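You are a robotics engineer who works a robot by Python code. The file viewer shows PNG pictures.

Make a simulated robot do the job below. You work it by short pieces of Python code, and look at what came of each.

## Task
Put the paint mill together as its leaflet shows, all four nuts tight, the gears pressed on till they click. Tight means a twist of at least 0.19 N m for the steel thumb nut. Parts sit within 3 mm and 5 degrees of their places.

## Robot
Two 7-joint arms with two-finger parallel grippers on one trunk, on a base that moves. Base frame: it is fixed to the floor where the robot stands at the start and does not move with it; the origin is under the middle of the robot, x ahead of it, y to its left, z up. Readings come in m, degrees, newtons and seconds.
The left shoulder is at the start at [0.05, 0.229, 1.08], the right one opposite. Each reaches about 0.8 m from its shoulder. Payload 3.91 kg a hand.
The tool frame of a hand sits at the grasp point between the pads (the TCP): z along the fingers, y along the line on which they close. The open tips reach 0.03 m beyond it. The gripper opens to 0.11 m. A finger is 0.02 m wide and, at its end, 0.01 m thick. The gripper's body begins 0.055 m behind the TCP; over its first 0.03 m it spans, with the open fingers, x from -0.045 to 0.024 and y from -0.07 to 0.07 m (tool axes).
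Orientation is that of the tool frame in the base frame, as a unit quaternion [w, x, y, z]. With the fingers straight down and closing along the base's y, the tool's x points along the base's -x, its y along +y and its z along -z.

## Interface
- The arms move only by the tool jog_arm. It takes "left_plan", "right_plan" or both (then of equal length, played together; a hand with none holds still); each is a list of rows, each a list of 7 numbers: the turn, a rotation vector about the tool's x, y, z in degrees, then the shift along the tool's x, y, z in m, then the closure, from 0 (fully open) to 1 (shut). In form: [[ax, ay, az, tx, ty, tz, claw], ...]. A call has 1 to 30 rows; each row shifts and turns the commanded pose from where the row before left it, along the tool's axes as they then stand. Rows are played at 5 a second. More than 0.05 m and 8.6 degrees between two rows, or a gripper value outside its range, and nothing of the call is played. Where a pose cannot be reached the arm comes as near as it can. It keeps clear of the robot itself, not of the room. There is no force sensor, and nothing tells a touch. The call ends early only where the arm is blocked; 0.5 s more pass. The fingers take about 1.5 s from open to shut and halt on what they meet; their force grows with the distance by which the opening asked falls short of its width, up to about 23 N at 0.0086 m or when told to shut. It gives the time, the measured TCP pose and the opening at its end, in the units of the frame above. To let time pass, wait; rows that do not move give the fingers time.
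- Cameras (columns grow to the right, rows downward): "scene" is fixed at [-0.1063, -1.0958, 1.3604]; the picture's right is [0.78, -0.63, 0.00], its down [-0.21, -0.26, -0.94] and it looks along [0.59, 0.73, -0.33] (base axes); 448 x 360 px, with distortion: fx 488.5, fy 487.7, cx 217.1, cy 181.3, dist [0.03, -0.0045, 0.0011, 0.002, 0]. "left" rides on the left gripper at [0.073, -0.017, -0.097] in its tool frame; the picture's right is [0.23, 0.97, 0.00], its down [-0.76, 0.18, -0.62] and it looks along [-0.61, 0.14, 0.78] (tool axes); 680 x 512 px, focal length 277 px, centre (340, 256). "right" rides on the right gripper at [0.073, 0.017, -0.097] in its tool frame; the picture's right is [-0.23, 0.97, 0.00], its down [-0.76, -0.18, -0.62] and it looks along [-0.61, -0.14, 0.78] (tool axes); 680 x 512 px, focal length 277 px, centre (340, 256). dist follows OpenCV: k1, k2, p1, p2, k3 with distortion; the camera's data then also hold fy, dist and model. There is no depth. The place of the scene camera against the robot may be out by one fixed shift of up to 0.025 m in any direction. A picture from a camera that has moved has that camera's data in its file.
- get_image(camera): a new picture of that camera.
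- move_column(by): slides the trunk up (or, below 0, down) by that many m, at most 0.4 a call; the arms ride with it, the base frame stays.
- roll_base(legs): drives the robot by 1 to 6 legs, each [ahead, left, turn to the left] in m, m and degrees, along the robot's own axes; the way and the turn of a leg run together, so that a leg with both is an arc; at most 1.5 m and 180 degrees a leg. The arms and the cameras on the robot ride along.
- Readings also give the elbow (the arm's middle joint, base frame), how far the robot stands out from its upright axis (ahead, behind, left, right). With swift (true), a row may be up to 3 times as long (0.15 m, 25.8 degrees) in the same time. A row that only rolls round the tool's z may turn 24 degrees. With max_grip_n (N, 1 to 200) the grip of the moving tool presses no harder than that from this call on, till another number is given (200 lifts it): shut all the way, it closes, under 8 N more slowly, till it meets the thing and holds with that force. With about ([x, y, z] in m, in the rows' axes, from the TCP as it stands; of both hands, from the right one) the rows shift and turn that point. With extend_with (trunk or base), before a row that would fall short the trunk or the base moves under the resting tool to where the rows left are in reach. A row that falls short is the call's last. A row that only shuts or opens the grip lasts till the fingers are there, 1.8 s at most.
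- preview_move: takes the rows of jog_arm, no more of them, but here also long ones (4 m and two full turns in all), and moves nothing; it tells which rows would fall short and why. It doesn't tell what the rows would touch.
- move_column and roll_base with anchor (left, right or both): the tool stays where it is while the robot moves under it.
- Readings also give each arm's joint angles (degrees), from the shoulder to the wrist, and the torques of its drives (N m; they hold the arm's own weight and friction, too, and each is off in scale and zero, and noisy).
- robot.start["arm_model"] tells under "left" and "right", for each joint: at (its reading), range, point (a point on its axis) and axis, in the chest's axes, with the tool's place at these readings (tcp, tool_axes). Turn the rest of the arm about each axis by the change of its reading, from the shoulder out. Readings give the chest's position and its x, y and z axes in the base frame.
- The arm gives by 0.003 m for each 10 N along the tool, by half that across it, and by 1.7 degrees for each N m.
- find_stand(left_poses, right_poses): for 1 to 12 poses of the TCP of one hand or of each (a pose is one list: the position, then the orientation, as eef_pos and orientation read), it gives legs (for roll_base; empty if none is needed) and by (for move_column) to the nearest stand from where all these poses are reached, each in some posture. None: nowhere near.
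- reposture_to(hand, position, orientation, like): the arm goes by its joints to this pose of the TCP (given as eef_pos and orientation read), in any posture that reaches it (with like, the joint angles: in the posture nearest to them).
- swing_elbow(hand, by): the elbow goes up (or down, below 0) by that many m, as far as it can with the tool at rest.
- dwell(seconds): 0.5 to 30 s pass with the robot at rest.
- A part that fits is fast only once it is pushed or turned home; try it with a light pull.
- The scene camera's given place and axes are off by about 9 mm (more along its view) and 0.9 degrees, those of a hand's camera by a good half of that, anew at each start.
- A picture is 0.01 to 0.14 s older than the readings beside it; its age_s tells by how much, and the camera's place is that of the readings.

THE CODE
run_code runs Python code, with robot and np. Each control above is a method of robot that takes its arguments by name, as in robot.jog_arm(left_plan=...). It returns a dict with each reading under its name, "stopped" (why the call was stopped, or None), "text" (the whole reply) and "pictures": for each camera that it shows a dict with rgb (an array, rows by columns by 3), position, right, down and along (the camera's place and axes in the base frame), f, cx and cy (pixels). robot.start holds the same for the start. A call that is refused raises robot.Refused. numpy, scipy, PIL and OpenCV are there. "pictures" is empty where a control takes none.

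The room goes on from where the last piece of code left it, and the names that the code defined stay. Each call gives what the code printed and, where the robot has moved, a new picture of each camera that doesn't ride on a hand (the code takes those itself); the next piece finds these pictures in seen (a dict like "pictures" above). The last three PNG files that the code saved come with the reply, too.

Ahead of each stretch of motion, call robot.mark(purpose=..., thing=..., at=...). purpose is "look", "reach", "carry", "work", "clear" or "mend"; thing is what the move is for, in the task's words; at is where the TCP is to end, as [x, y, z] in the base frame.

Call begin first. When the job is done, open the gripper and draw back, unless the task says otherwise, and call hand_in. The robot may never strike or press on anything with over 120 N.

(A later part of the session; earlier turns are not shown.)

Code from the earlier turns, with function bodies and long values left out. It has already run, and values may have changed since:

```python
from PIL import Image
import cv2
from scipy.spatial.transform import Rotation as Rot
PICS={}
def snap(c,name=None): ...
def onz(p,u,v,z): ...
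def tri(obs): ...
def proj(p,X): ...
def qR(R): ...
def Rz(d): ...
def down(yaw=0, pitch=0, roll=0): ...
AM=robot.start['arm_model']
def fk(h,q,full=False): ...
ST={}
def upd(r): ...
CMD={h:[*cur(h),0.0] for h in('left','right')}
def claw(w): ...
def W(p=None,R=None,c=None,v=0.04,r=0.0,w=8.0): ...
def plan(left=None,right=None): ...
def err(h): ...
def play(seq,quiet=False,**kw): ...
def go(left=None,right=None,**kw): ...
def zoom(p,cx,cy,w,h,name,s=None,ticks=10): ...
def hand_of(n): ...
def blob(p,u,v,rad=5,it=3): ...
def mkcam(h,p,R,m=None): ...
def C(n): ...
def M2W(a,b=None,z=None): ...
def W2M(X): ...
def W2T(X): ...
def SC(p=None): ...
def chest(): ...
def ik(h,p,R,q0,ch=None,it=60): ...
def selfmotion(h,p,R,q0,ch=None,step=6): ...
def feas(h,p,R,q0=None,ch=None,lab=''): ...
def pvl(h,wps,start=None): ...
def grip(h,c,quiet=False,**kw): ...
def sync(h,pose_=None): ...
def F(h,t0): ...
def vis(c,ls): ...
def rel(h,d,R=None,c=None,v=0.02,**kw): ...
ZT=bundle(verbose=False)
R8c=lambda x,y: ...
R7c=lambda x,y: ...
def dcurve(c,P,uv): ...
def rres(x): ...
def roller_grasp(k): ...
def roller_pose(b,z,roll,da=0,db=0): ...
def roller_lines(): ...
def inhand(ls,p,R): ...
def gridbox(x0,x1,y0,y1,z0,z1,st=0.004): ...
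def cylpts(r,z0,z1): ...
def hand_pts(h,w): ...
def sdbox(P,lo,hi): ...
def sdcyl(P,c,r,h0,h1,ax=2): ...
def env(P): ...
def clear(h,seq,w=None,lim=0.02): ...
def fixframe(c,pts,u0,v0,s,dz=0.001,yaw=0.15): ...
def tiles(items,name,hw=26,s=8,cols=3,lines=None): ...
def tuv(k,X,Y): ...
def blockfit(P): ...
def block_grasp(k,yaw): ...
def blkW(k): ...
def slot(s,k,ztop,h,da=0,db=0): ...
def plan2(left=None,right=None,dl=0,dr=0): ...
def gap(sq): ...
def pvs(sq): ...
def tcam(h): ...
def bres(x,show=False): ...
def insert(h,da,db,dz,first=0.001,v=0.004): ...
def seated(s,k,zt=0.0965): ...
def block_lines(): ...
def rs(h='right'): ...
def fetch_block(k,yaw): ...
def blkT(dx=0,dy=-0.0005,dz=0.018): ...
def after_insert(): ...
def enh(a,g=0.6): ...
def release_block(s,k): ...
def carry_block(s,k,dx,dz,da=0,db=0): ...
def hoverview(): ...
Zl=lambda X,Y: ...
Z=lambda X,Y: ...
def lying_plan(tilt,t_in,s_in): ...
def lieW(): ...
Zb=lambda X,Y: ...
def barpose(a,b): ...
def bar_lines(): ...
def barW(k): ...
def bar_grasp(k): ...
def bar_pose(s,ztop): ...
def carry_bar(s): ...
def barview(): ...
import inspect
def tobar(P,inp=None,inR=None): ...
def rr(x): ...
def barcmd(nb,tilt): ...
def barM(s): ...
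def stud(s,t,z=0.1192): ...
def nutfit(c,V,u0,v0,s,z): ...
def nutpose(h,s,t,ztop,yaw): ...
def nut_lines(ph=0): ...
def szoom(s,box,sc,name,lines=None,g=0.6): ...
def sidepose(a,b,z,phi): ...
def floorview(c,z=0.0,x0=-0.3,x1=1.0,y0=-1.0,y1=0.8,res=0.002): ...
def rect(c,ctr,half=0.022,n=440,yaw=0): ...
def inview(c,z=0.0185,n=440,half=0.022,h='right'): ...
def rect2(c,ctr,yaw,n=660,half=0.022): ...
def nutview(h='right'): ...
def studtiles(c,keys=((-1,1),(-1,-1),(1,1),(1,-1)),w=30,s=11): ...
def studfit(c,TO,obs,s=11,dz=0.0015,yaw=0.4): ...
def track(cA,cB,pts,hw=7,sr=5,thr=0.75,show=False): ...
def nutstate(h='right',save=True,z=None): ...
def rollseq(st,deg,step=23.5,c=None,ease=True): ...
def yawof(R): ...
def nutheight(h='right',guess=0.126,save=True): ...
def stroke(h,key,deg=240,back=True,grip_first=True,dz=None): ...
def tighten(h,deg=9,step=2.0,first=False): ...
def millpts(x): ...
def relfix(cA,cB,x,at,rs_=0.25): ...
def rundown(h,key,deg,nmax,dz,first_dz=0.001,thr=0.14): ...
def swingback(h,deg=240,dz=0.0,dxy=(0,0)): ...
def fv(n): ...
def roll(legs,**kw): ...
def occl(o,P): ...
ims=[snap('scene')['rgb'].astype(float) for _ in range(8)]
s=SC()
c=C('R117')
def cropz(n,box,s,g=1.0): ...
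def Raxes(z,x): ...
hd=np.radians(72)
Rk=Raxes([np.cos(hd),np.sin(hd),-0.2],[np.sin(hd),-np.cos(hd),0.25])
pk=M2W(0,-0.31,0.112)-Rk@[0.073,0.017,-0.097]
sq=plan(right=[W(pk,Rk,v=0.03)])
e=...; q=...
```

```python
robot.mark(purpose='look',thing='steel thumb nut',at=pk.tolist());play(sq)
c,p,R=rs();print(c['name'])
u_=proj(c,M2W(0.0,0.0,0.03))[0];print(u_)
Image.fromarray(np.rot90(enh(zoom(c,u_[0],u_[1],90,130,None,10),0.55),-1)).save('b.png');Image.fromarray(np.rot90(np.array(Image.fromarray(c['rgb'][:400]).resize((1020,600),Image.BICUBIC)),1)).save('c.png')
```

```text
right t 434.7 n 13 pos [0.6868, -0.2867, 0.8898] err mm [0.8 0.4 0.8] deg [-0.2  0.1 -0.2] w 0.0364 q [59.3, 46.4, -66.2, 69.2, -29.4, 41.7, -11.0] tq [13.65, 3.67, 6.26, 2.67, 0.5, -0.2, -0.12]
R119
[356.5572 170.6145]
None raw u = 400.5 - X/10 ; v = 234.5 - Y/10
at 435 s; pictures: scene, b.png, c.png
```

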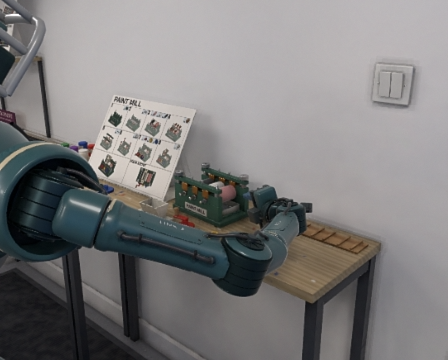

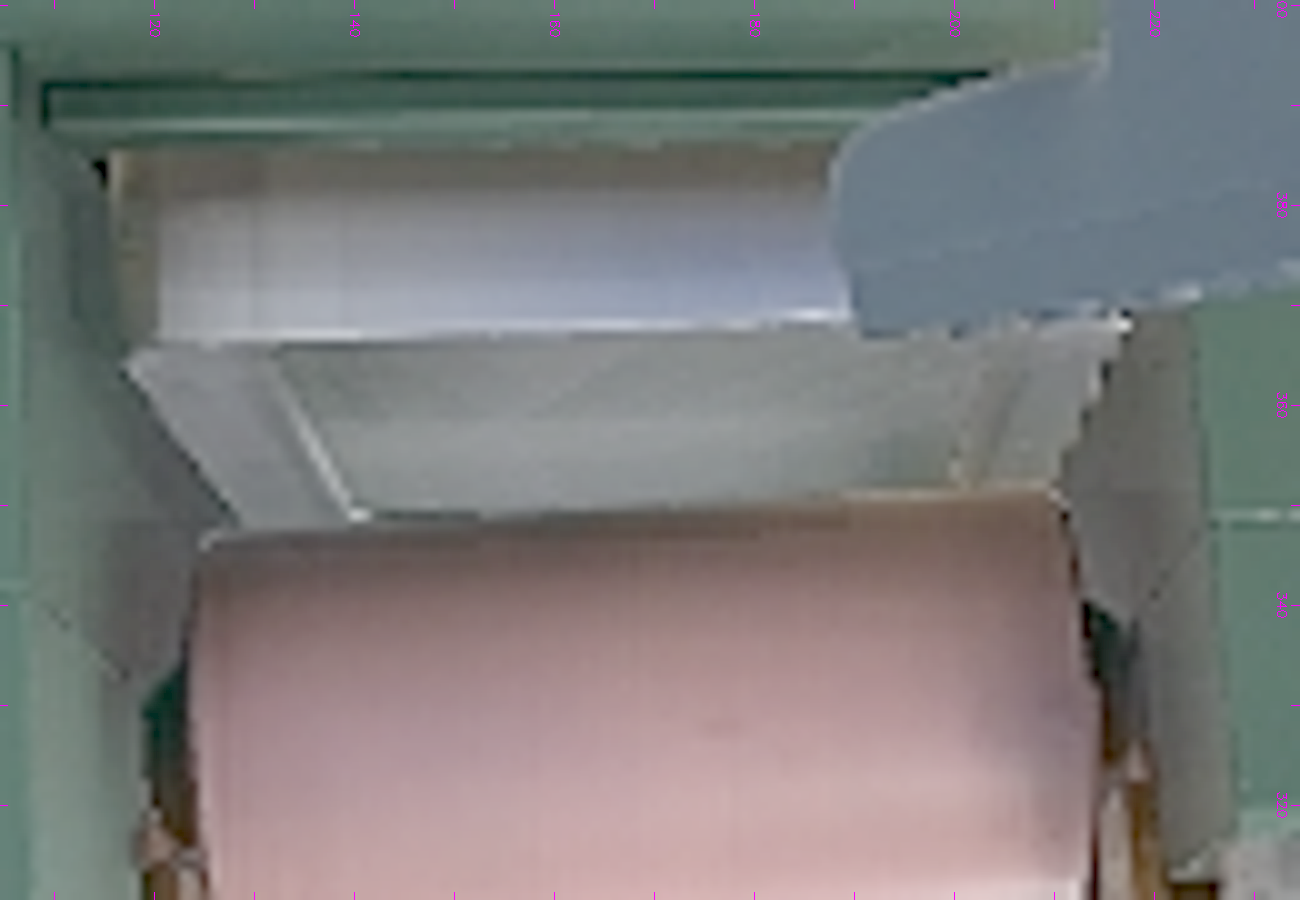

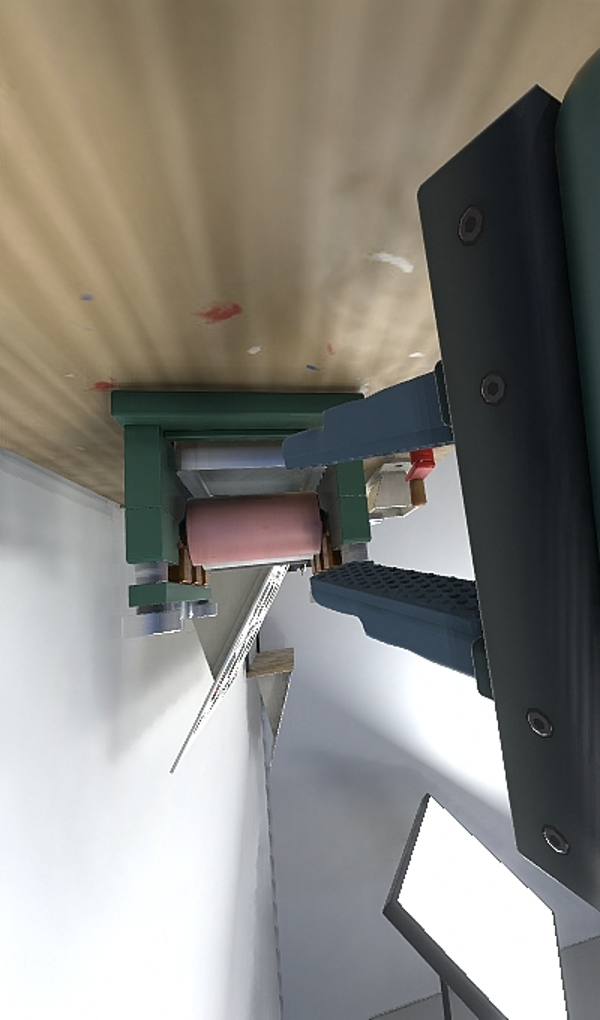

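```python
X0,X1,Y0,Y1,RES=-1.3,1.05,-1.7,1.3,0.0025
xs=np.arange(X1,X0,-RES);ys=np.arange(Y1,Y0,-RES);YY,XX=np.meshgrid(ys,xs);PP=np.stack([XX,YY,0*XX],-1).reshape(-1,3)
TT=W2T(PP)
def handmask(n):
    h=hand_of(n);t=tcam(h);m=np.zeros((512,680),np.uint8)
    m[:]=0
    # body
    poly=[(680,360),(555,278),(112,345),(60,400),(0,440),(0,512),(680,512)] if h=='right' else [(572,400),(550,366),(95,303),(10,395),(0,512),(680,512)]
    cv2.fillPoly(m,[np.array(poly,np.int32)],1);return cv2.dilate(m,np.ones((7,7),np.uint8))
mos=np.zeros((*XX.shape,3),np.uint8);bestd=np.full(XX.shape,9.0)
names=[n for n in PICS if n[0] in'RL' and n[1:].isdigit() and int(n[1:])>=71]
for n in names:
    cc=C(n);im=cv2.GaussianBlur(cc['rgb'],(5,5),0).astype(float);r_,g_,b_=im[...,0],im[...,1],im[...,2];s_=im.sum(2)+30
    grey=(abs(r_-g_)/s_<0.018)&((b_-r_)/s_>-0.012)&((b_-r_)/s_<0.06)
    ok=cv2.erode((grey&(handmask(n)==0)).astype(np.uint8),np.ones((5,5),np.uint8));ok=cv2.morphologyEx(ok,cv2.MORPH_CLOSE,np.ones((13,13),np.uint8))
    o=np.array(cc['position']);fr=((PP-o)@np.array(cc['along']))>0.05
    f=(o[2]-ZT)/o[2];Q=W2T(o+(PP-o)*f);fr&=~((Q[:,0]>0.51)&(Q[:,1]>-0.645))&(TT[:,0]<0.84)
    u=proj(cc,PP);u[~fr]=-5;m=u.reshape(*XX.shape,2).astype(np.float32)
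    v=cv2.remap(ok,m[...,0],m[...,1],cv2.INTER_NEAREST)>0;d=np.linalg.norm(PP-o,axis=1).reshape(XX.shape)*(1.4 if n[0]=='L' else 1)
    v&=d<bestd;mos[v]=cv2.remap(cc['rgb'],m[...,0],m[...,1],cv2.INTER_LINEAR)[v];bestd[v]=d[v]
out=enh(mos,0.7).copy();out[bestd>8]=(120,0,0)
for xx in np.arange(-1,1.1,0.5):
    for yy in np.arange(-1.5,1.3,0.5): cv2.drawMarker(out,(int((Y1-yy)/RES),int((X1-xx)/RES)),(255,255,0),0,10,1);cv2.putText(out,'%.1f,%.1f'%(xx,yy),(int((Y1-yy)/RES)+4,int((X1-xx)/RES)-4),0,0.35,(255,255,0),1)
Image.fromarray(out).save('a.png')
```

```text
at 435 s; pictures: a.png
```

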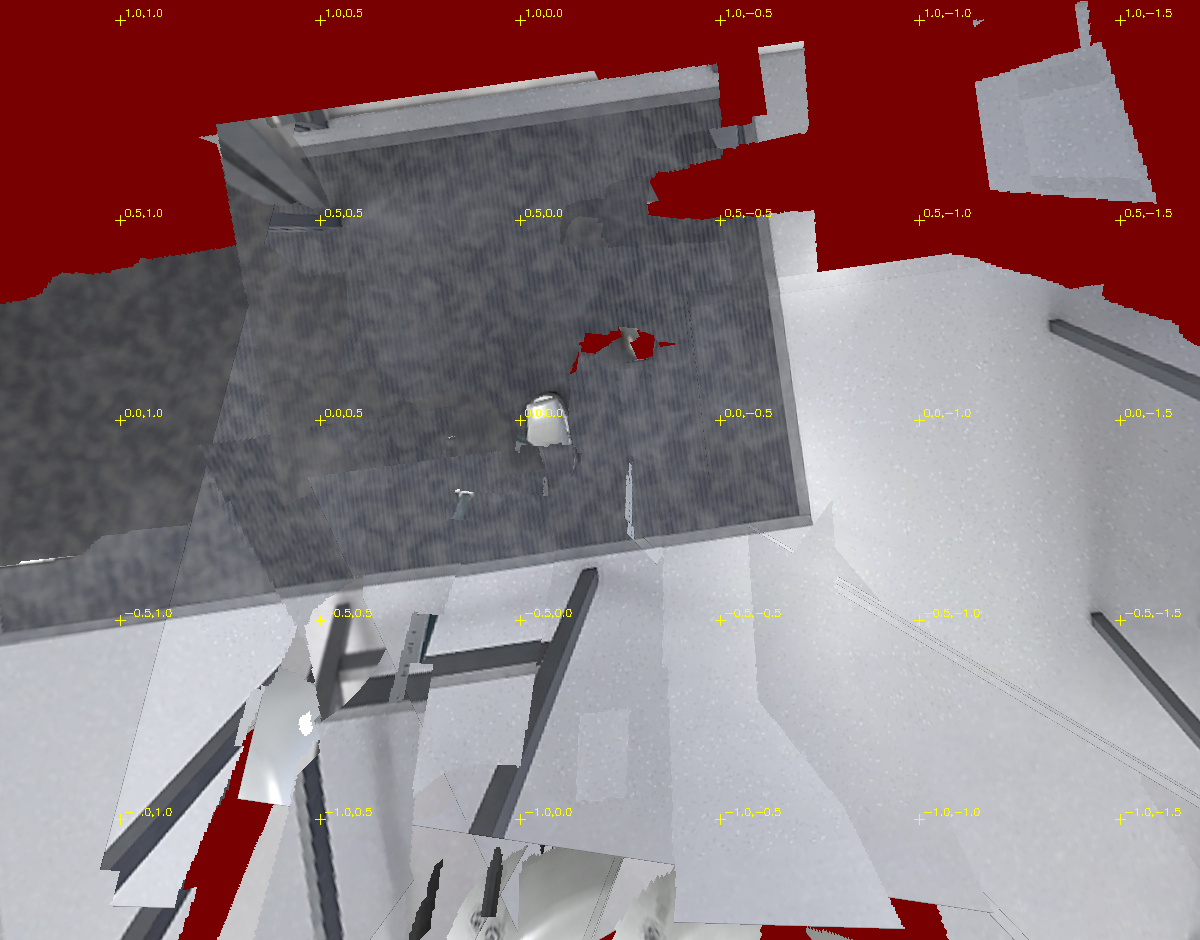

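```python
un=(bestd>8)&(W2T(PP)[:,0].reshape(XX.shape)<0.83)&(YY<0.1)&(YY>-1.2)&(XX>-0.3)
U_=np.stack([XX[un],YY[un],0*XX[un]+0.01],1)[::23];wt=np.where(U_[:,1]>-0.62,4.0,1.0)*np.where(U_[:,0]<0.3,3,1);print(len(U_))
def segd(o,P,a,b):
    t=np.linspace(0,1,40)[None,:,None];Q=o+(P[:,None,:]-o)*t;ab=b-a;s=np.clip(((Q-a)@ab)/(ab@ab),0,1);return np.linalg.norm(Q-a-s[...,None]*ab,axis=2).min(1)
bx,by,bh=ST['robot x, y, heading'];B2W=lambda v:Rz(bh)@np.array(v)+[bx,by,0]
legs=[(B2W([0,s*.15,.6]),B2W([.24,s*.16,.38]),.07) for s in(-1,1)]+[(B2W([.24,s*.16,.38]),B2W([0,s*.14,.05]),.055) for s in(-1,1)]
def cover(p,R):
    cc=mkcam('right',p,R);o=np.array(cc['position']);u=proj(cc,U_);ok=(((U_-o)@np.array(cc['along']))>0.1)&(u[:,0]>3)&(u[:,0]<677)&(u[:,1]>3)&(u[:,1]<278+np.clip(555-u[:,0],0,450)*0.14)
    ok&=~((u[:,1]>185)&(u[:,0]>235)&(u[:,0]<425))
    Q=W2T(o+(U_-o)*((o[2]-0.76)/o[2]));ok&=~((Q[:,0]>0.51)&(Q[:,1]>-0.645))
    for a,b,r in legs: ok&=segd(o,U_,a,b)>r
    return (wt*ok).sum()/wt.sum()
res_=[]
for x_ in(0.42,0.47,0.52):
  for y_ in(-0.25,-0.35,-0.45,-0.55,-0.65,-0.75):
    for yw in(-20,-50,-85,-115,-150):
      for pt in(-40,-25,-10,0):
        p_=np.array([x_,y_,0.87]);R_=down(yw,pt);res_.append((cover(p_,R_),x_,y_,yw,pt))
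res_.sort(reverse=True);print(np.array(res_[:12]).round(2))
```

```text
2480
[[   0.89    0.47   -0.75 -150.    -25.  ]
 [   0.89    0.42   -0.35 -115.    -10.  ]
 [   0.89    0.52   -0.75 -150.    -25.  ]
 [   0.88    0.42   -0.75 -150.    -25.  ]
 [   0.87    0.42   -0.35 -115.      0.  ]
 [   0.86    0.42   -0.45 -150.    -25.  ]
 [   0.86    0.42   -0.55 -150.    -25.  ]
 [   0.85    0.42   -0.35 -150.    -25.  ]
 [   0.84    0.42   -0.75 -115.    -25.  ]
 [   0.84    0.42   -0.65 -150.    -25.  ]
 [   0.84    0.42   -0.25 -115.      0.  ]
 [   0.83    0.47   -0.65 -150.    -25.  ]]
at 435 s; pictures: none, as the robot has not moved
```

```python
pk=np.array([0.42,-0.35,0.87]);Rk=down(-115,-10);feas('right',pk,Rk)
sq=plan(right=[W([0.58,-0.34,0.92],Rot.from_rotvec(Rot.from_matrix(Rk@CMD['right'][1].T).as_rotvec()*0.45).as_matrix()@CMD['right'][1],r=0.05),W(pk,Rk)]);clear('right',sq['right'],lim=0.04)
if pvs(sq):
    robot.mark(purpose='look',thing='steel thumb nut',at=pk.tolist());play(sq)
    c,p,R=rs();print(c['name'])
    Image.fromarray(enh(np.array(Image.fromarray(c['rgb'][:400]).resize((1360,800),Image.BICUBIC).rotate(180)),0.7)).save('c.png')
```

```text
best margin 12 [ 120.   61. -128.  132.  -90.   62.   13.] elbow [ 0.32 -0.65  1.15] share ok 0.25
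right 13 {}
every row is in reach
right t 437.9 n 13 pos [0.4193, -0.3497, 0.8704] err mm [-0.7  0.3  0.4] deg [ 0.1  0.  -0. ] w 0.0364 q [87.4, 66.3, -91.6, 132.5, -95.5, 78.0, 11.8] tq [8.55, -0.03, 5.31, 0.29, -0.01, -0.27, -0.1]
R120
at 438 s; pictures: scene, c.png
```

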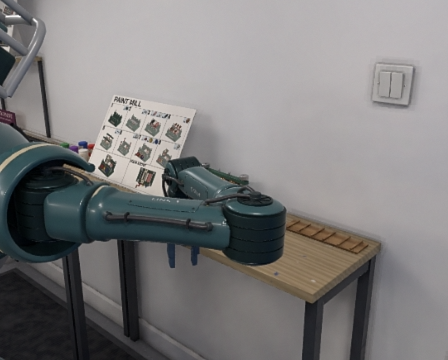

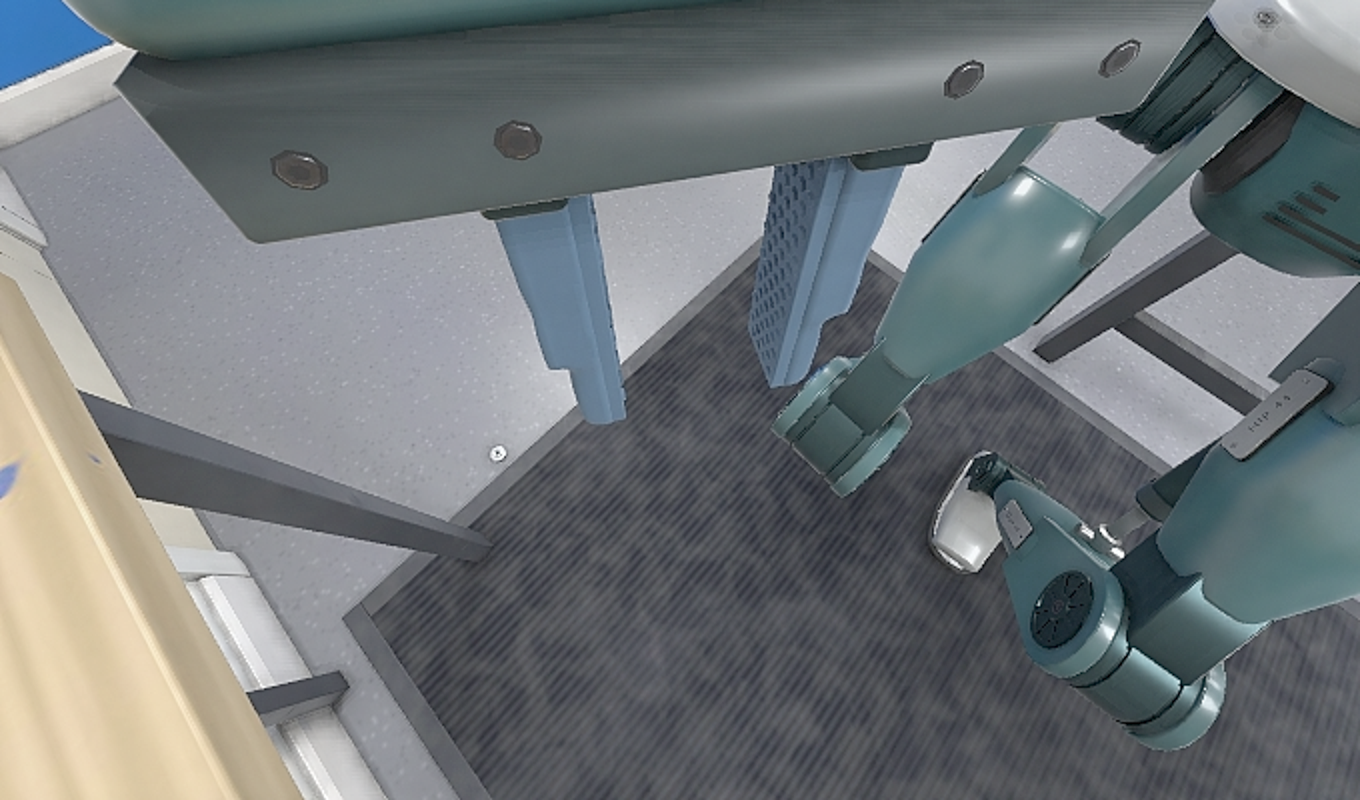

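```python
ub=blob(c,430.5,173,rad=6);NF=onz(c,*ub,0.012);print(ub,NF,W2T(NF))
for nm,(X,Y) in dict(leg1=(493,546),leg2=(472,562),leg3=(482,532),rearleg=(345,690),matc=(345,620),foot=(962,574),foot2=(985,452)).items():
    P=onz(c,679.5-X/2,399.5-Y/2,0.0);print(nm,P.round(3),W2T(P).round(3))
zoom(c,435,160,80,80,'a.png',12)
print(ST['trunk travel left (down, up)'],ST['stands out'])
for yw in(-90,-45,0):
    r=robot.find_stand(right_poses=[[float(NF[0]),float(NF[1]),0.032,*[float(v) for v in qR(down(yw))]],[float(NF[0]),float(NF[1]),0.12,*[float(v) for v in qR(down(yw))]]]);print(yw,r['text'])
print(AM['right']['point'],AM['right']['range'])
```

```text
(np.float64(429.8463809925317), np.float64(172.70876917375494)) [ 0.5419 -0.6364  0.012 ] [ 0.4468 -0.7064  0.012 ]
leg1 [ 0.621 -0.52   0.   ] [ 0.542 -0.602  0.   ]
leg2 [ 0.658 -0.519  0.   ] [ 0.578 -0.607  0.   ]
leg3 [ 0.625 -0.548  0.   ] [ 0.542 -0.631  0.   ]
rearleg [ 0.875 -0.482  0.   ] [ 0.798 -0.601  0.   ]
matc [ 0.842 -0.564  0.   ] [ 0.754 -0.677  0.   ]
foot [ 0.055 -0.029  0.   ] [ 0.05  -0.037  0.   ]
foot2 [-0.134 -0.126  0.   ] [-0.151 -0.106  0.   ]
a.png raw u = 474.5 - X/12 ; v = 199.5 - Y/12
[-0.298, 0.205] [0.42, 0.295, 0.654, 0.564]
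-90 legs: None
by: None
-45 legs: None
by: None
0 legs: None
by: None
[[0.05, -0.1646, 0.0], [0.05, -0.229, 0.0], [0.0607, -0.3028, 0.0556], [0.1033, -0.4679, 0.1913], [0.1813, -0.4088, 0.1981], [0.3229, -0.2626, 0.1844], [0.3229, -0.2626, 0.1294]] [[-66.0, 170.0], [-23.0, 147.0], [-147.0, 147.0], [2.0, 144.0], [-164.0, 164.0], [-115.0, 115.0], [-172.0, 172.0]]
at 438 s; pictures: scene, a.png
```

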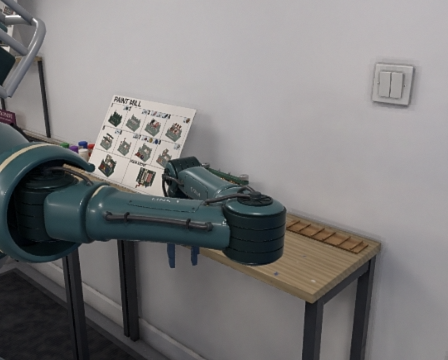

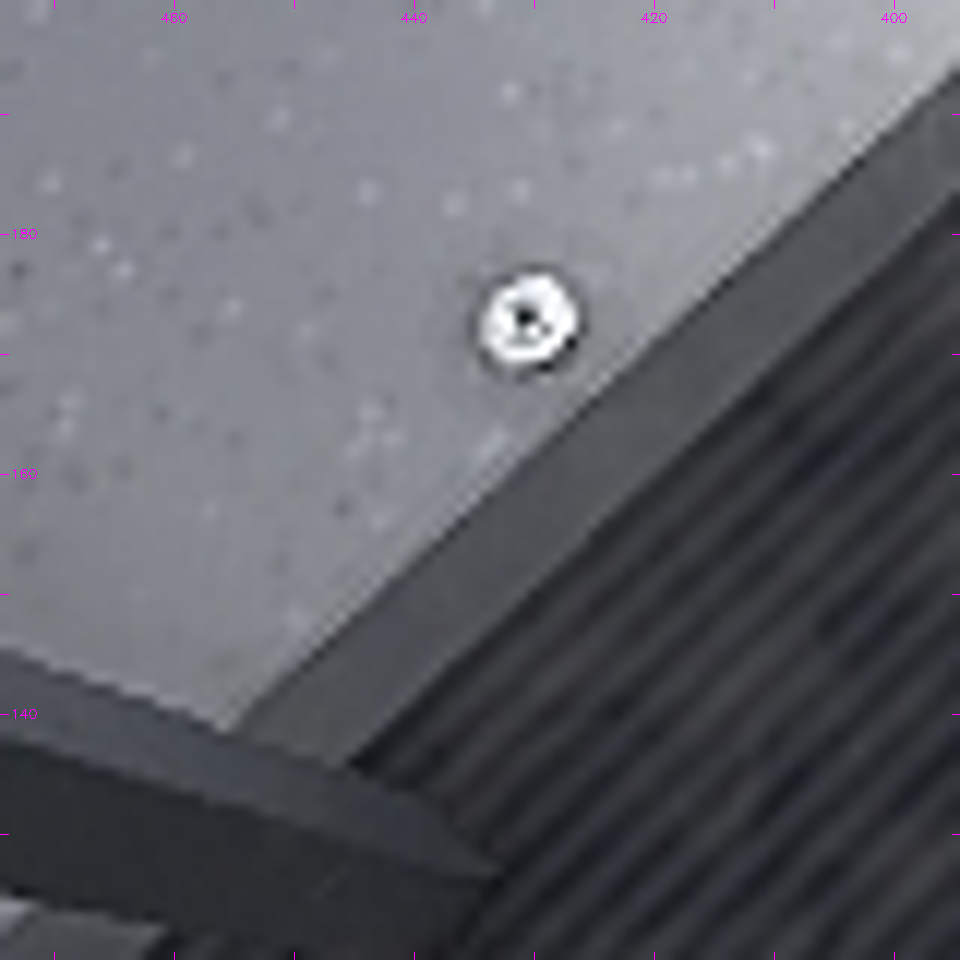

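```python
for z in(0.04,0.06,0.08,0.12,0.2):
    o=[]
    for yw in(-135,-90,-45,0,90):
        r=robot.find_stand(right_poses=[[float(NF[0]),float(NF[1]),z,*[float(v) for v in qR(down(yw))]]]);o.append((yw,r.get('legs'),r.get('by')))
    print(z,o)
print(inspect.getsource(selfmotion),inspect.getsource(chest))
ch0=(np.array([0,0,0.782]),np.eye(3))
for x_,y_ in[(0.05,-0.33),(0.05,-0.38),(0.05,-0.42),(0.12,-0.38),(0.18,-0.36),(0.0,-0.38),(-0.05,-0.38)]:
    for yw in(-90,0): feas('right',np.array([x_,y_,0.032]),down(yw),q0=[0,10,0,40,0,20,0],ch=ch0,lab=str((x_,y_,yw)))
```

```text
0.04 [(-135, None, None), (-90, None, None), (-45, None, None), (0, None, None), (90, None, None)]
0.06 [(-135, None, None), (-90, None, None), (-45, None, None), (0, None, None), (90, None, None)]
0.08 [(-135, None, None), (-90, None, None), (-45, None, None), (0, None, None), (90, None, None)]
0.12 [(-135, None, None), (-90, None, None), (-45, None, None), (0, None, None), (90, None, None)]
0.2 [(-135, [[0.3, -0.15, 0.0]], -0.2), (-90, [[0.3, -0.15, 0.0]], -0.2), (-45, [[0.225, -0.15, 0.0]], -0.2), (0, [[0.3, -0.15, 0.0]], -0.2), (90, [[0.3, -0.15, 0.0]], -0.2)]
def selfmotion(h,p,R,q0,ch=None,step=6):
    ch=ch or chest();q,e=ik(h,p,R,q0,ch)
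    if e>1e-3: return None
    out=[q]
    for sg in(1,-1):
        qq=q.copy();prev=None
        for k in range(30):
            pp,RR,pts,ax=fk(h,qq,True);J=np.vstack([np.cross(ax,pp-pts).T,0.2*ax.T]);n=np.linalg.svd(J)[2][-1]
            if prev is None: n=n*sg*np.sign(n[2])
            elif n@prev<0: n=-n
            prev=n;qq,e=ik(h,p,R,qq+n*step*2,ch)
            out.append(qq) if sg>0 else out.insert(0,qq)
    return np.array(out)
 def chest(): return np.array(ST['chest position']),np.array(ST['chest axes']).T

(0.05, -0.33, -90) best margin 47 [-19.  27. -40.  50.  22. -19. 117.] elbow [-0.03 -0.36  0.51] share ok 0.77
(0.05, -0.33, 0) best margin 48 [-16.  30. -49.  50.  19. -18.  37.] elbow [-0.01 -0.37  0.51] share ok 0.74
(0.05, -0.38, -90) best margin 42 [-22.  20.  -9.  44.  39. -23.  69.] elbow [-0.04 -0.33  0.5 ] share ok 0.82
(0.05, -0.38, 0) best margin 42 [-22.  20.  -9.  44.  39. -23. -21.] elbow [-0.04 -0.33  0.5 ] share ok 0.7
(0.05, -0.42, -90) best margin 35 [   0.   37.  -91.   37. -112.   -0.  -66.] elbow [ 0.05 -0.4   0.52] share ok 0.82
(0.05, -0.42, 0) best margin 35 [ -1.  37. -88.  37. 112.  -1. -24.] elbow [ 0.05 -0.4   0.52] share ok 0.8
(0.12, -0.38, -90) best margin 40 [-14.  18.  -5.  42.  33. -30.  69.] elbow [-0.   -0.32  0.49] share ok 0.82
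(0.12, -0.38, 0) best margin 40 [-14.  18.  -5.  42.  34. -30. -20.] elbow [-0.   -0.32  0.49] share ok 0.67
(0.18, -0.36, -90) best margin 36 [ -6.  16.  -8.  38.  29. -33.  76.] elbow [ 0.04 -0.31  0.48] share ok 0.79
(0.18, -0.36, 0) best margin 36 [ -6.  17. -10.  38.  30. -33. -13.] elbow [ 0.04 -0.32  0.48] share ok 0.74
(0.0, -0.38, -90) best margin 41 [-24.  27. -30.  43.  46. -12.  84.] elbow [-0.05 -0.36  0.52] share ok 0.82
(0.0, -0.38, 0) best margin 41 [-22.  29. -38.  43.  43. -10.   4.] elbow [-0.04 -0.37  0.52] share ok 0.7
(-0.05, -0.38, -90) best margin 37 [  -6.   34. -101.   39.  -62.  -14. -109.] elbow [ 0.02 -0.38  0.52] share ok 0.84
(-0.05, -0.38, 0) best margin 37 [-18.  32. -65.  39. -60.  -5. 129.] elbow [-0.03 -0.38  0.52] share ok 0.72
at 438 s; pictures: scene
```

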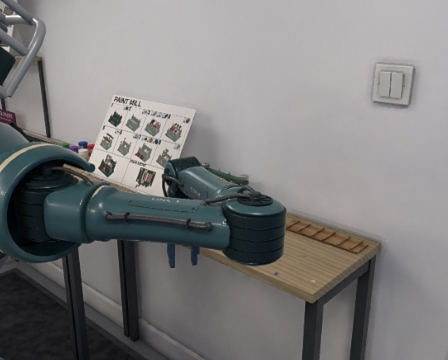

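```python
sync('right')
HB=17.0;rel_=np.array([0.13,-0.385,0]);BP=NF*[1,1,0]-Rz(HB)@rel_;print('base',BP,W2T(BP),'shoulder',W2T(BP+Rz(HB)@[0.05,-0.229,0]))
bx,by,bh=ST['robot x, y, heading']
ph=B2W([0.13,-0.385,0.455]);Rh=down(-75-(HB-bh))
wp=[W(B2W([0.30,-0.33,0.68]),down(-98,-3),r=0.1),W(ph,Rh,v=0.035)]
sq=plan(right=wp);clear('right',sq['right'],lim=0.04);pvs(sq)
q=np.array(ST['right_joint angles'])
for i,(p_,R_,c_) in enumerate(sq['right']):
    q,e=ik('right',p_,R_,q)
    if i%3==0 or i==len(sq['right'])-1: print(q.round(),(Rz(-bh)@(chest()[0]+chest()[1]@fk('right',q,True)[2][3]-[bx,by,0])).round(2))
print(ST['left_elbow'],ST['left_eef_pos'])
```

```text
base [ 0.305  -0.3062  0.    ] [ 0.2588 -0.3461  0.    ] shoulder [ 0.3436 -0.5646  0.    ]
right 15 {}
every row is in reach
[ 86.  68. -93. 133. -98.  76.   9.] [ 0.18 -0.51  1.07]
[  75.   76. -103.  128. -110.   66.   -9.] [ 0.14 -0.52  1.05]
[  64.   77. -111.  120. -122.   52.  -19.] [ 0.13 -0.53  1.03]
[  53.   73. -117.  111. -137.   39.  -16.] [ 0.13 -0.52  1.  ]
[  38.   65. -119.   97. -156.   28.   -5.] [ 0.13 -0.5   0.96]
[  29.   61. -116.   88. -165.   24.    1.] [ 0.12 -0.49  0.93]
[-0.1433, 0.2764, 1.0695] [0.1278, 0.3156, 0.8316]
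at 438 s; pictures: scene
```

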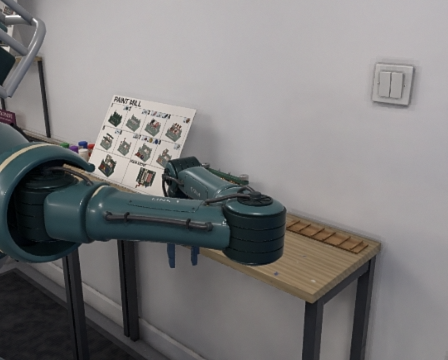

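```python
robot.mark(purpose='mend',thing='steel thumb nut',at=[float(NF[0]),float(NF[1]),0.032])
play(sq)
def column(by,**kw):
    z0=ST['chest position'][2];r=upd(robot.move_column(by=by,**kw));dz=ST['chest position'][2]-z0;print(r['stopped'],dz,r['text'].split('time_s')[0])
    for h in('left','right'):
        if kw.get('anchor') in(h,'both'): continue
        CMD[h][0]=CMD[h][0]+[0,0,dz];print(h,err(h))
column(-0.29)
print(ST['stands out'],ST['trunk travel left (down, up)'],ST['right_elbow'],ST['right_joint angles'],ST['chest position'],ST['chest axes'])
c,p,R=rs();cl,_,_=rs('left')
for cc,n in((c,'a.png'),(cl,'c.png')): Image.fromarray(enh(np.array(Image.fromarray(cc['rgb'][:400]).resize((1360,800),Image.BICUBIC).rotate(180)),0.7)).save(n)
```

```text
right t 442.0 n 15 pos [0.237, -0.5624, 0.458] err mm [ 1.5 -1.3  3. ] deg [-0.3  0.4  0. ] w 0.0364 q [25.2, 62.0, -109.8, 88.3, -161.2, 25.1, -6.1] tq [3.48, 8.12, 0.33, 1.91, 0.02, -0.16, -0.09]
None -0.28969999999999996 
left (array([ 0.4274, -0.9921,  0.0292]), array([-0.1576, -0.0792, -0.1009]))
right (array([ 0.4358, -1.5925,  3.7   ]), array([-0.422 ,  0.2128,  0.0369]))
[0.295, 0.295, 0.654, 0.559] [-0.008, 0.495] [0.2348, -0.6732, 0.6386] [25.6, 62.1, -110.1, 88.6, -161.3, 25.2, -5.9] [0.0385, -0.2054, 0.7872] [[0.9841, 0.1777, 0.0], [-0.1777, 0.9841, 0.0], [0.0, 0.0, 1.0]]
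at 446 s; pictures: scene, a.png, c.png
```

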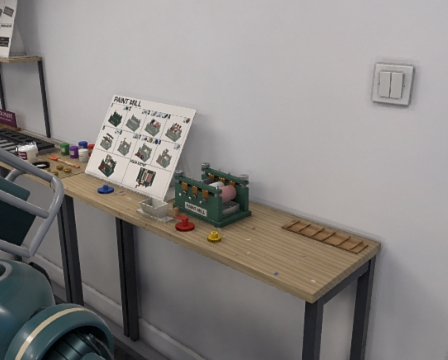

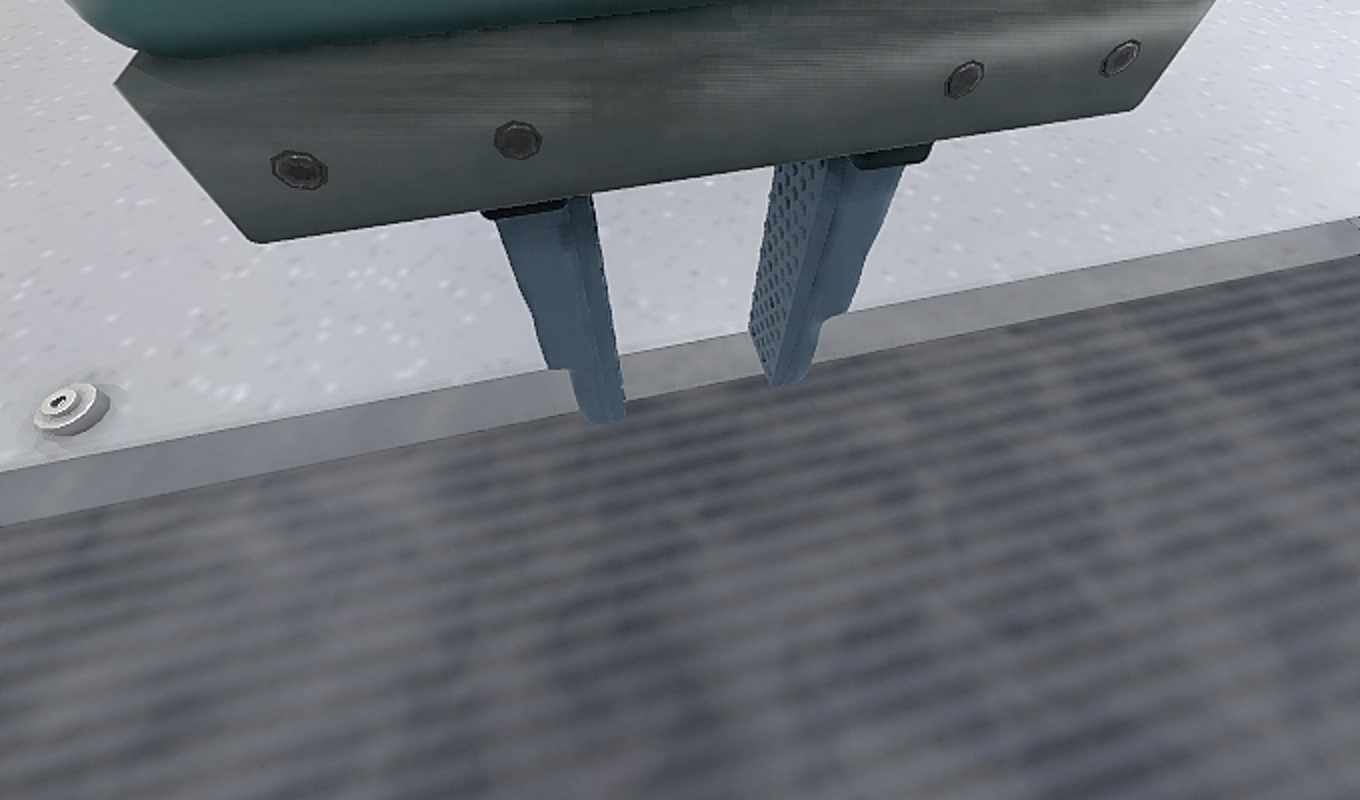

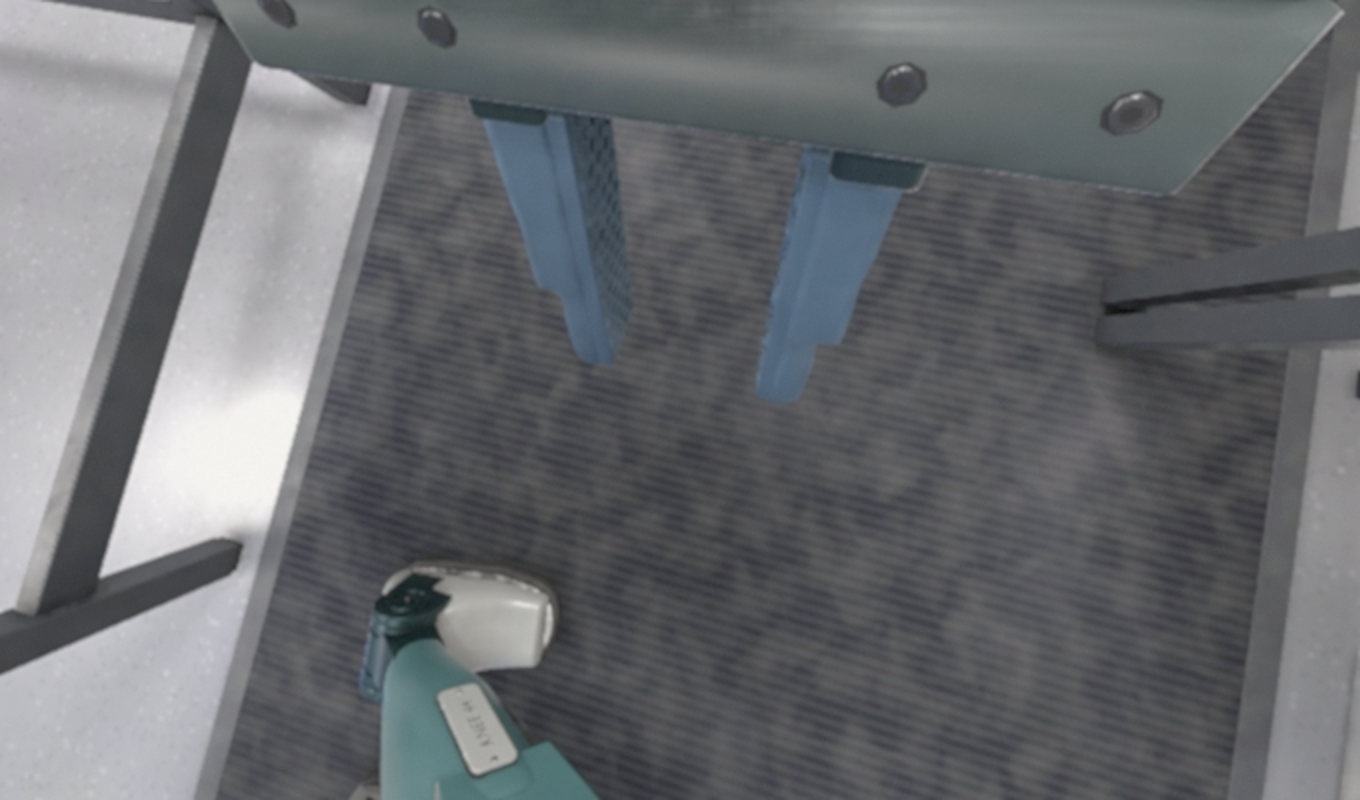

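```python
print(c['name'])
X,e=tri([(c,679.5-59/2,399.5-402/2),(C('R120'),430.7,173.0)]);print(X,e,onz(c,679.5-59/2,399.5-402/2,0.013))
NF=onz(c,679.5-59/2,399.5-402/2,0.013)
def legto(x,y,hd):
    bx,by,bh=ST['robot x, y, heading'];d=Rz(-(bh+hd)/2)@[x-bx,y-by,0];t=np.radians(hd-bh)/2;k=t/np.sin(t) if abs(t)>1e-6 else 1
    return [float(d[0]*k),float(d[1]*k),float(hd-bh)]
bx,by,bh=ST['robot x, y, heading'];relh=Rz(-bh)@(np.array(ST['right_eef_pos'])-[bx,by,0])
BP=NF*[1,1,0]-Rz(HB)@(relh*[1,1,0]);lg=legto(BP[0],BP[1],HB);print(BP,lg)
roll([lg])
c,p,R=rs();print(c['name'],p,ST['stands out'])
Image.fromarray(enh(np.array(Image.fromarray(c['rgb'][:400]).resize((1360,800),Image.BICUBIC).rotate(180)),0.8)).save('c.png')
Image.fromarray(rect(c,NF,0.04,800)).save('a.png')
```

```text
R121
[ 0.5432 -0.6406  0.013 ] [0.0019, 0.0019] [ 0.5433 -0.6428  0.013 ]
[ 0.3059 -0.311   0.    ] [0.2353598958077042, -0.16566347993533362, 6.6]
None [ 0.3038 -0.3081 16.9   ] 
left (array([ 2.5692, -5.4326, -1.9708]), array([-0.0496,  0.1141, -0.1947]))
right (array([ 4.5939, -4.0181,  2.7   ]), array([-0.2725,  0.2095,  0.2143]))
R123 [ 0.5449 -0.6431  0.1681] [0.295, 0.295, 0.654, 0.558]
at 448 s; pictures: scene, c.png, a.png
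```

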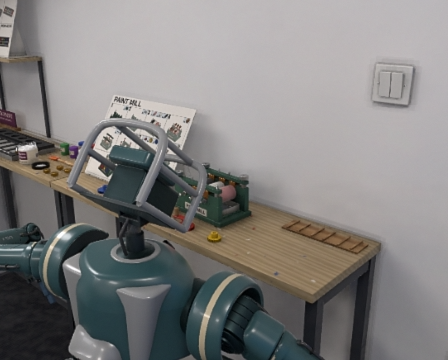

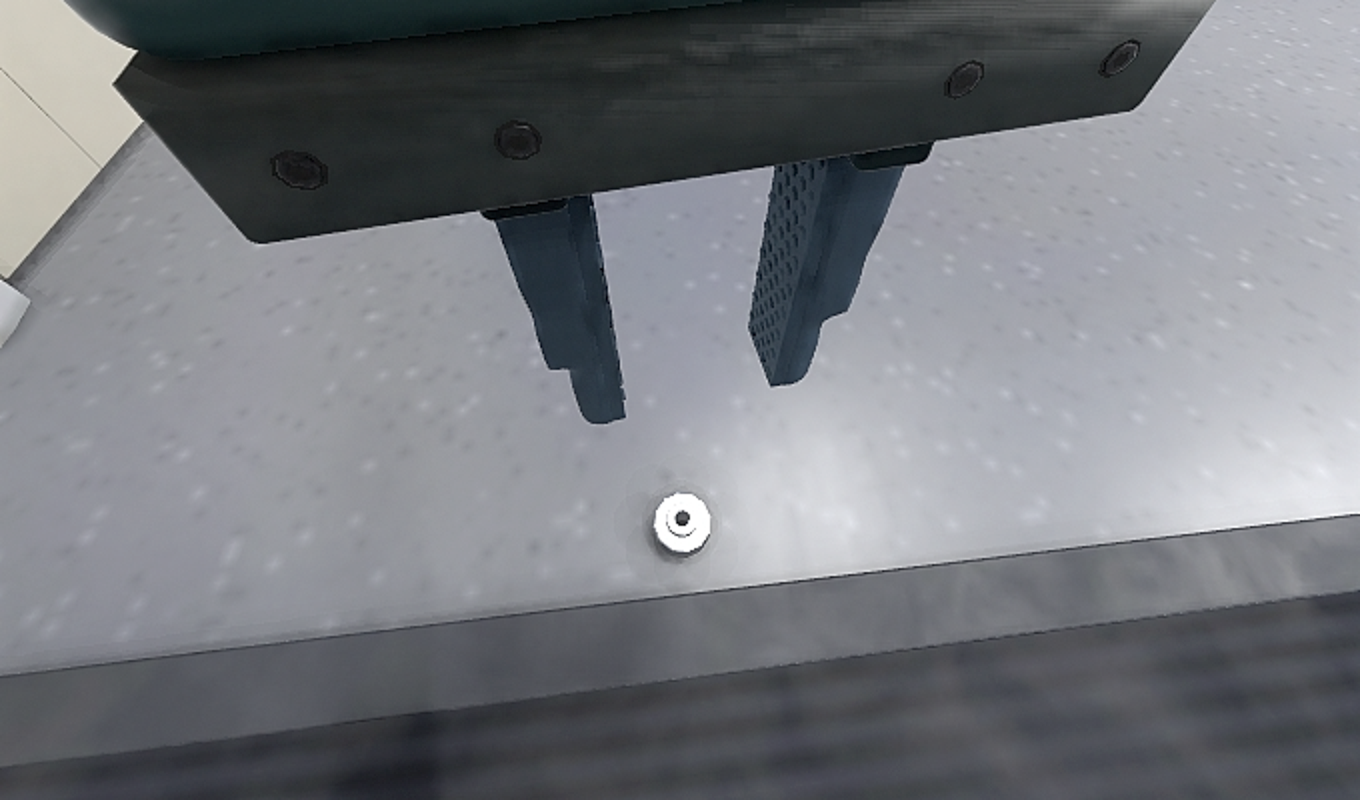

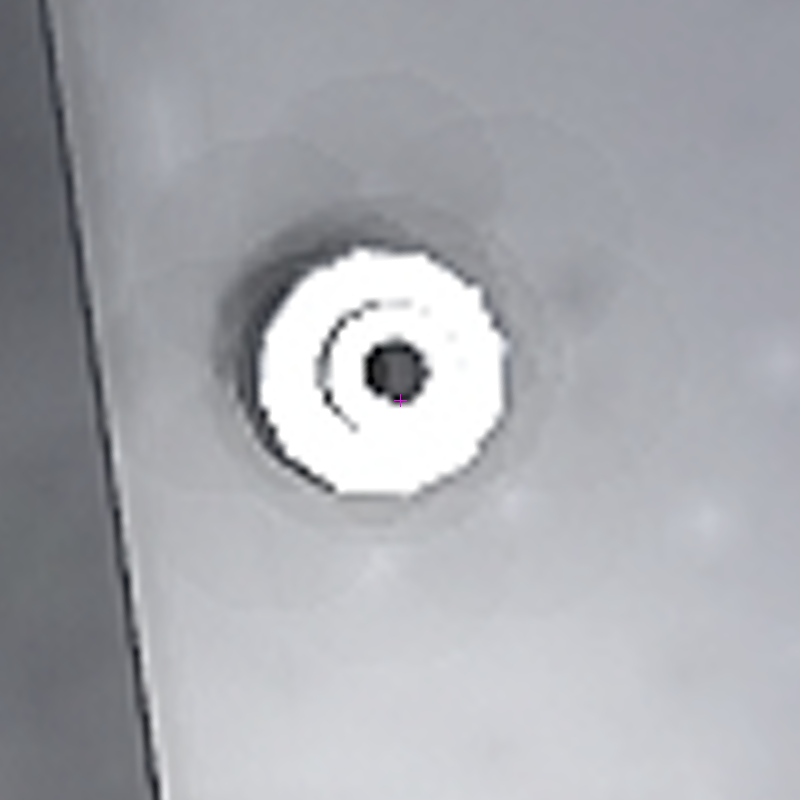

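```python
c123=c;ub=blob(c,679.5-682/2,399.5-518/2,rad=6)
X,e=tri([(C('R121'),679.5-59/2,399.5-402/2),(c,*ub)]);print(X,e)
NF=onz(c,*ub,0.013);print(NF)
sync('right');sync('left')
g=np.array([NF[0],NF[1],0.031]);Rg=down(-75)
sq=plan(right=[W(g+[0,0,0.028],Rg,v=0.025)]);pvl('right',[W(g,Rg)])
if pvs(sq):
    play(sq);c,p,R=rs();print(c['name'],p,ST['chest position'])
    u_=proj(c,NF)[0];ub2=blob(c,u_[0],u_[1],rad=10);print(u_,ub2,tri([(c123,*ub),(c,*ub2)]),tri([(C('R121'),679.5-59/2,399.5-402/2),(c,*ub2)]))
    Image.fromarray(np.hstack([inview(c,p[2]-0.013,660),inview(c,p[2]-0.009,660)])).save('a.png')
```

```text
[ 0.546  -0.6435  0.0107] [0.0006, 0.0006]
[ 0.5461 -0.6422  0.013 ]
right every row is in reach
every row is in reach
right t 450.6 n 6 pos [0.5456, -0.6423, 0.0585] err mm [-0.5 -0.1 -0.5] deg [ 0.  -0.2  0.1] w 0.0364 q [15.0, 40.7, -104.4, 51.2, -148.0, 10.1, -19.0] tq [2.88, 6.94, 0.35, 0.72, -0.08, -0.17, -0.01]
R124 [ 0.5454 -0.6426  0.0587] [0.3067, -0.3123, 0.7873]
[335.0322 200.2091] (np.float64(336.25302977410587), np.float64(199.86077099234376)) (array([ 0.5465, -0.6425,  0.012 ]), [0.0003, 0.0003]) (array([ 0.5468, -0.6441,  0.0099]), [0.0005, 0.0005])
at 451 s; pictures: scene, a.png
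```

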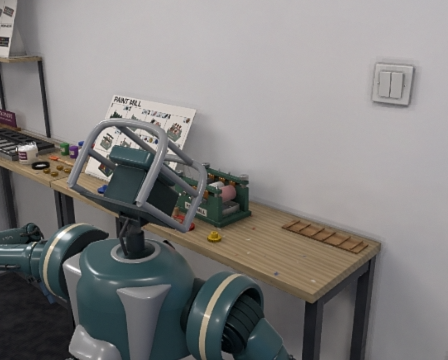

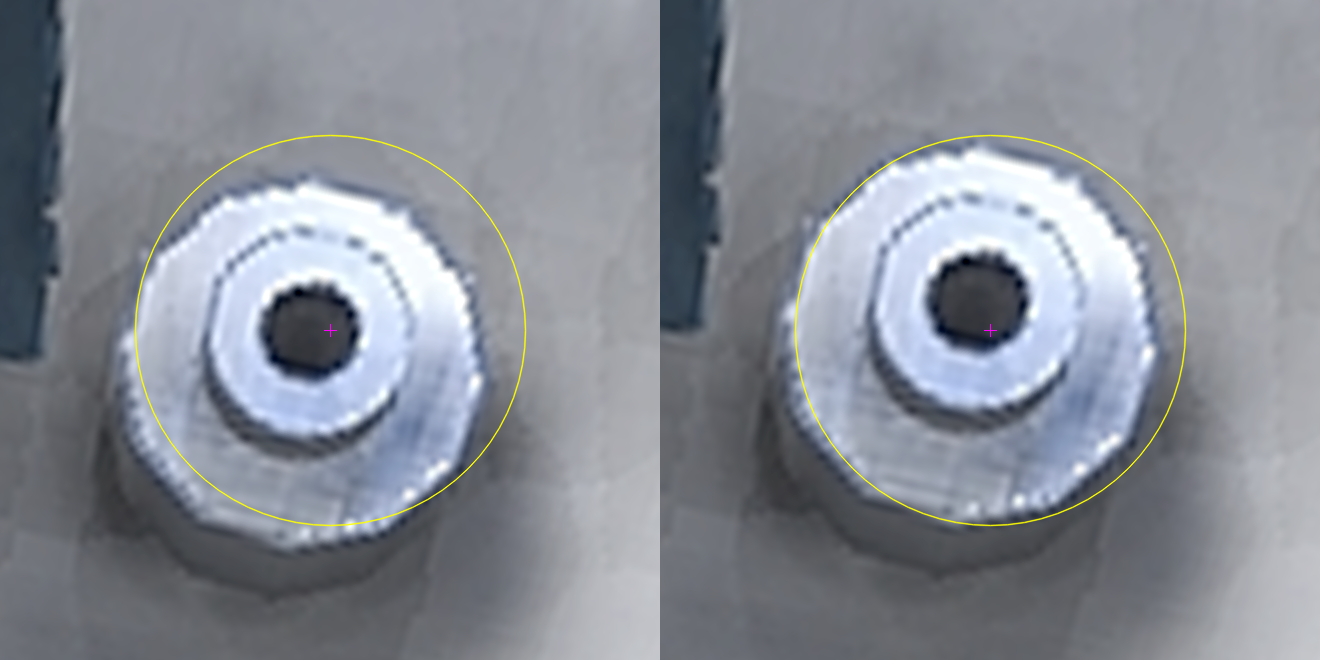

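```python
g=CMD['right'][0]+CMD['right'][1]@[-0.0008,0.0011,0];g[2]=0.0298
robot.mark(purpose='mend',thing='steel thumb nut',at=g.tolist())
t0=np.array(ST['right_joint torques'])
go(right=[W(g,c=claw(0.033),v=0.009)]);print(F('right',t0))
c,p,R=rs();print(c['name'],p)
Image.fromarray(np.hstack([inview(c,p[2]-0.011,660),inview(c,0.03,660)])).save('a.png')
```

```text
right t 451.9 n 5 pos [0.5477, -0.6436, 0.0298] err mm [ 0.3 -0.9  0. ] deg [ 0.2 -0.1 -0. ] w 0.0338 q [17.8, 29.9, -123.0, 34.1, -133.5, -0.4, -16.4] tq [2.99, 5.23, -0.4, -0.45, 0.0, -0.18, -0.01]
(array([  2.7921,  -2.1999, -21.0909]), array([0.3524, 0.0928, 0.0042]))
R125 [ 0.5474 -0.6433  0.0297]
at 452 s; pictures: scene, a.png
```

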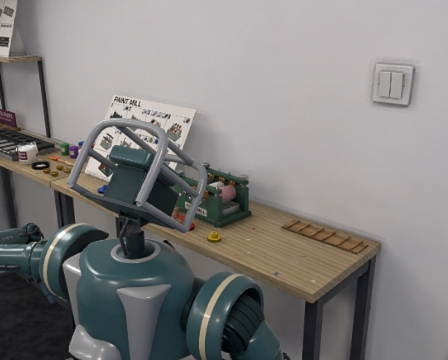

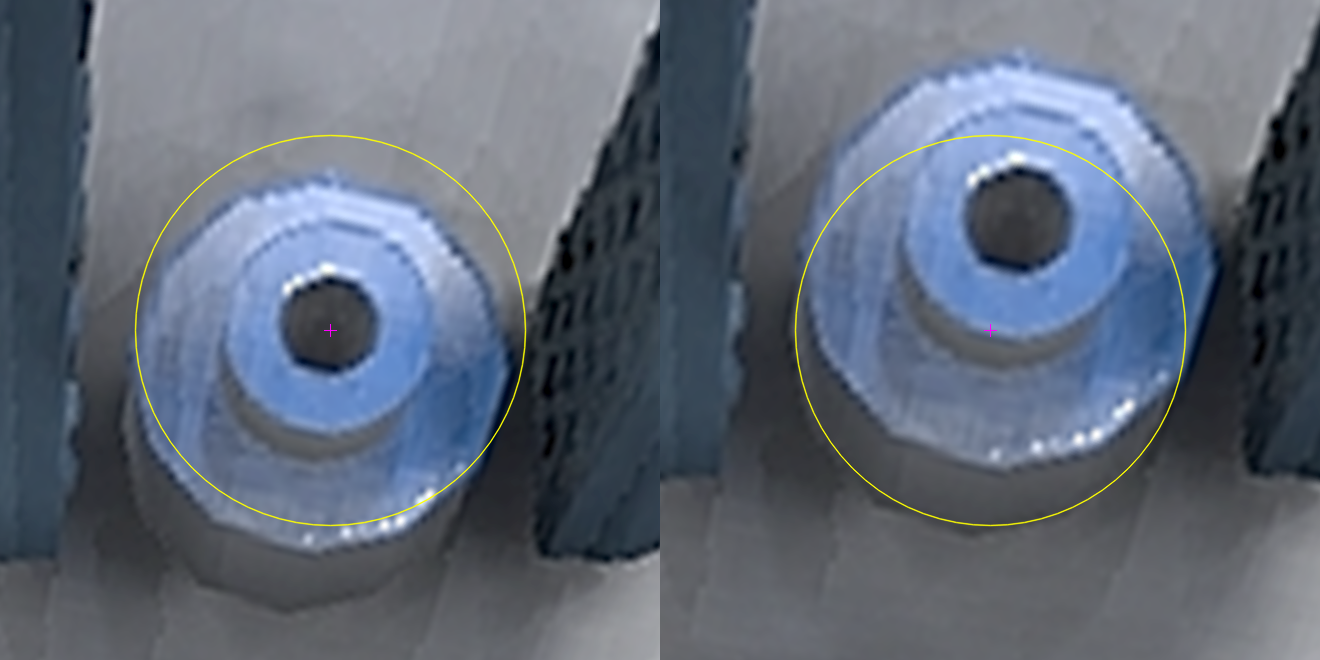

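```python
grip('right',1.0,max_grip_n=12)
c2,p,R=rs();z2=0.0187
go(right=[W(CMD['right'][0]+[0,0,0.03],v=0.008)])
c3,p,R=rs();print(c3['name'])
Image.fromarray(np.hstack([inview(c2,z2,660),inview(c3,z2,660)])).save('a.png')
```

```text
right t 452.9 n 1 pos [0.5475, -0.6433, 0.0296] err mm [ 0.1 -0.6 -0.2] deg [ 0.2 -0.1 -0. ] w 0.0249 q [17.7, 29.9, -123.0, 34.1, -133.6, -0.4, -16.5] tq [3.36, 5.71, -0.3, -0.22, -0.05, -0.13, -0.02]
right t 454.4 n 5 pos [0.5465, -0.6443, 0.0613] err mm [-0.9 -1.6  1.5] deg [ 0.2 -0.1 -0. ] w 0.0249 q [14.7, 41.3, -103.1, 51.8, -146.5, 10.4, -21.4] tq [3.19, 6.41, 0.25, 0.38, -0.08, -0.17, -0.05]
R127
at 454 s; pictures: scene, a.png
```

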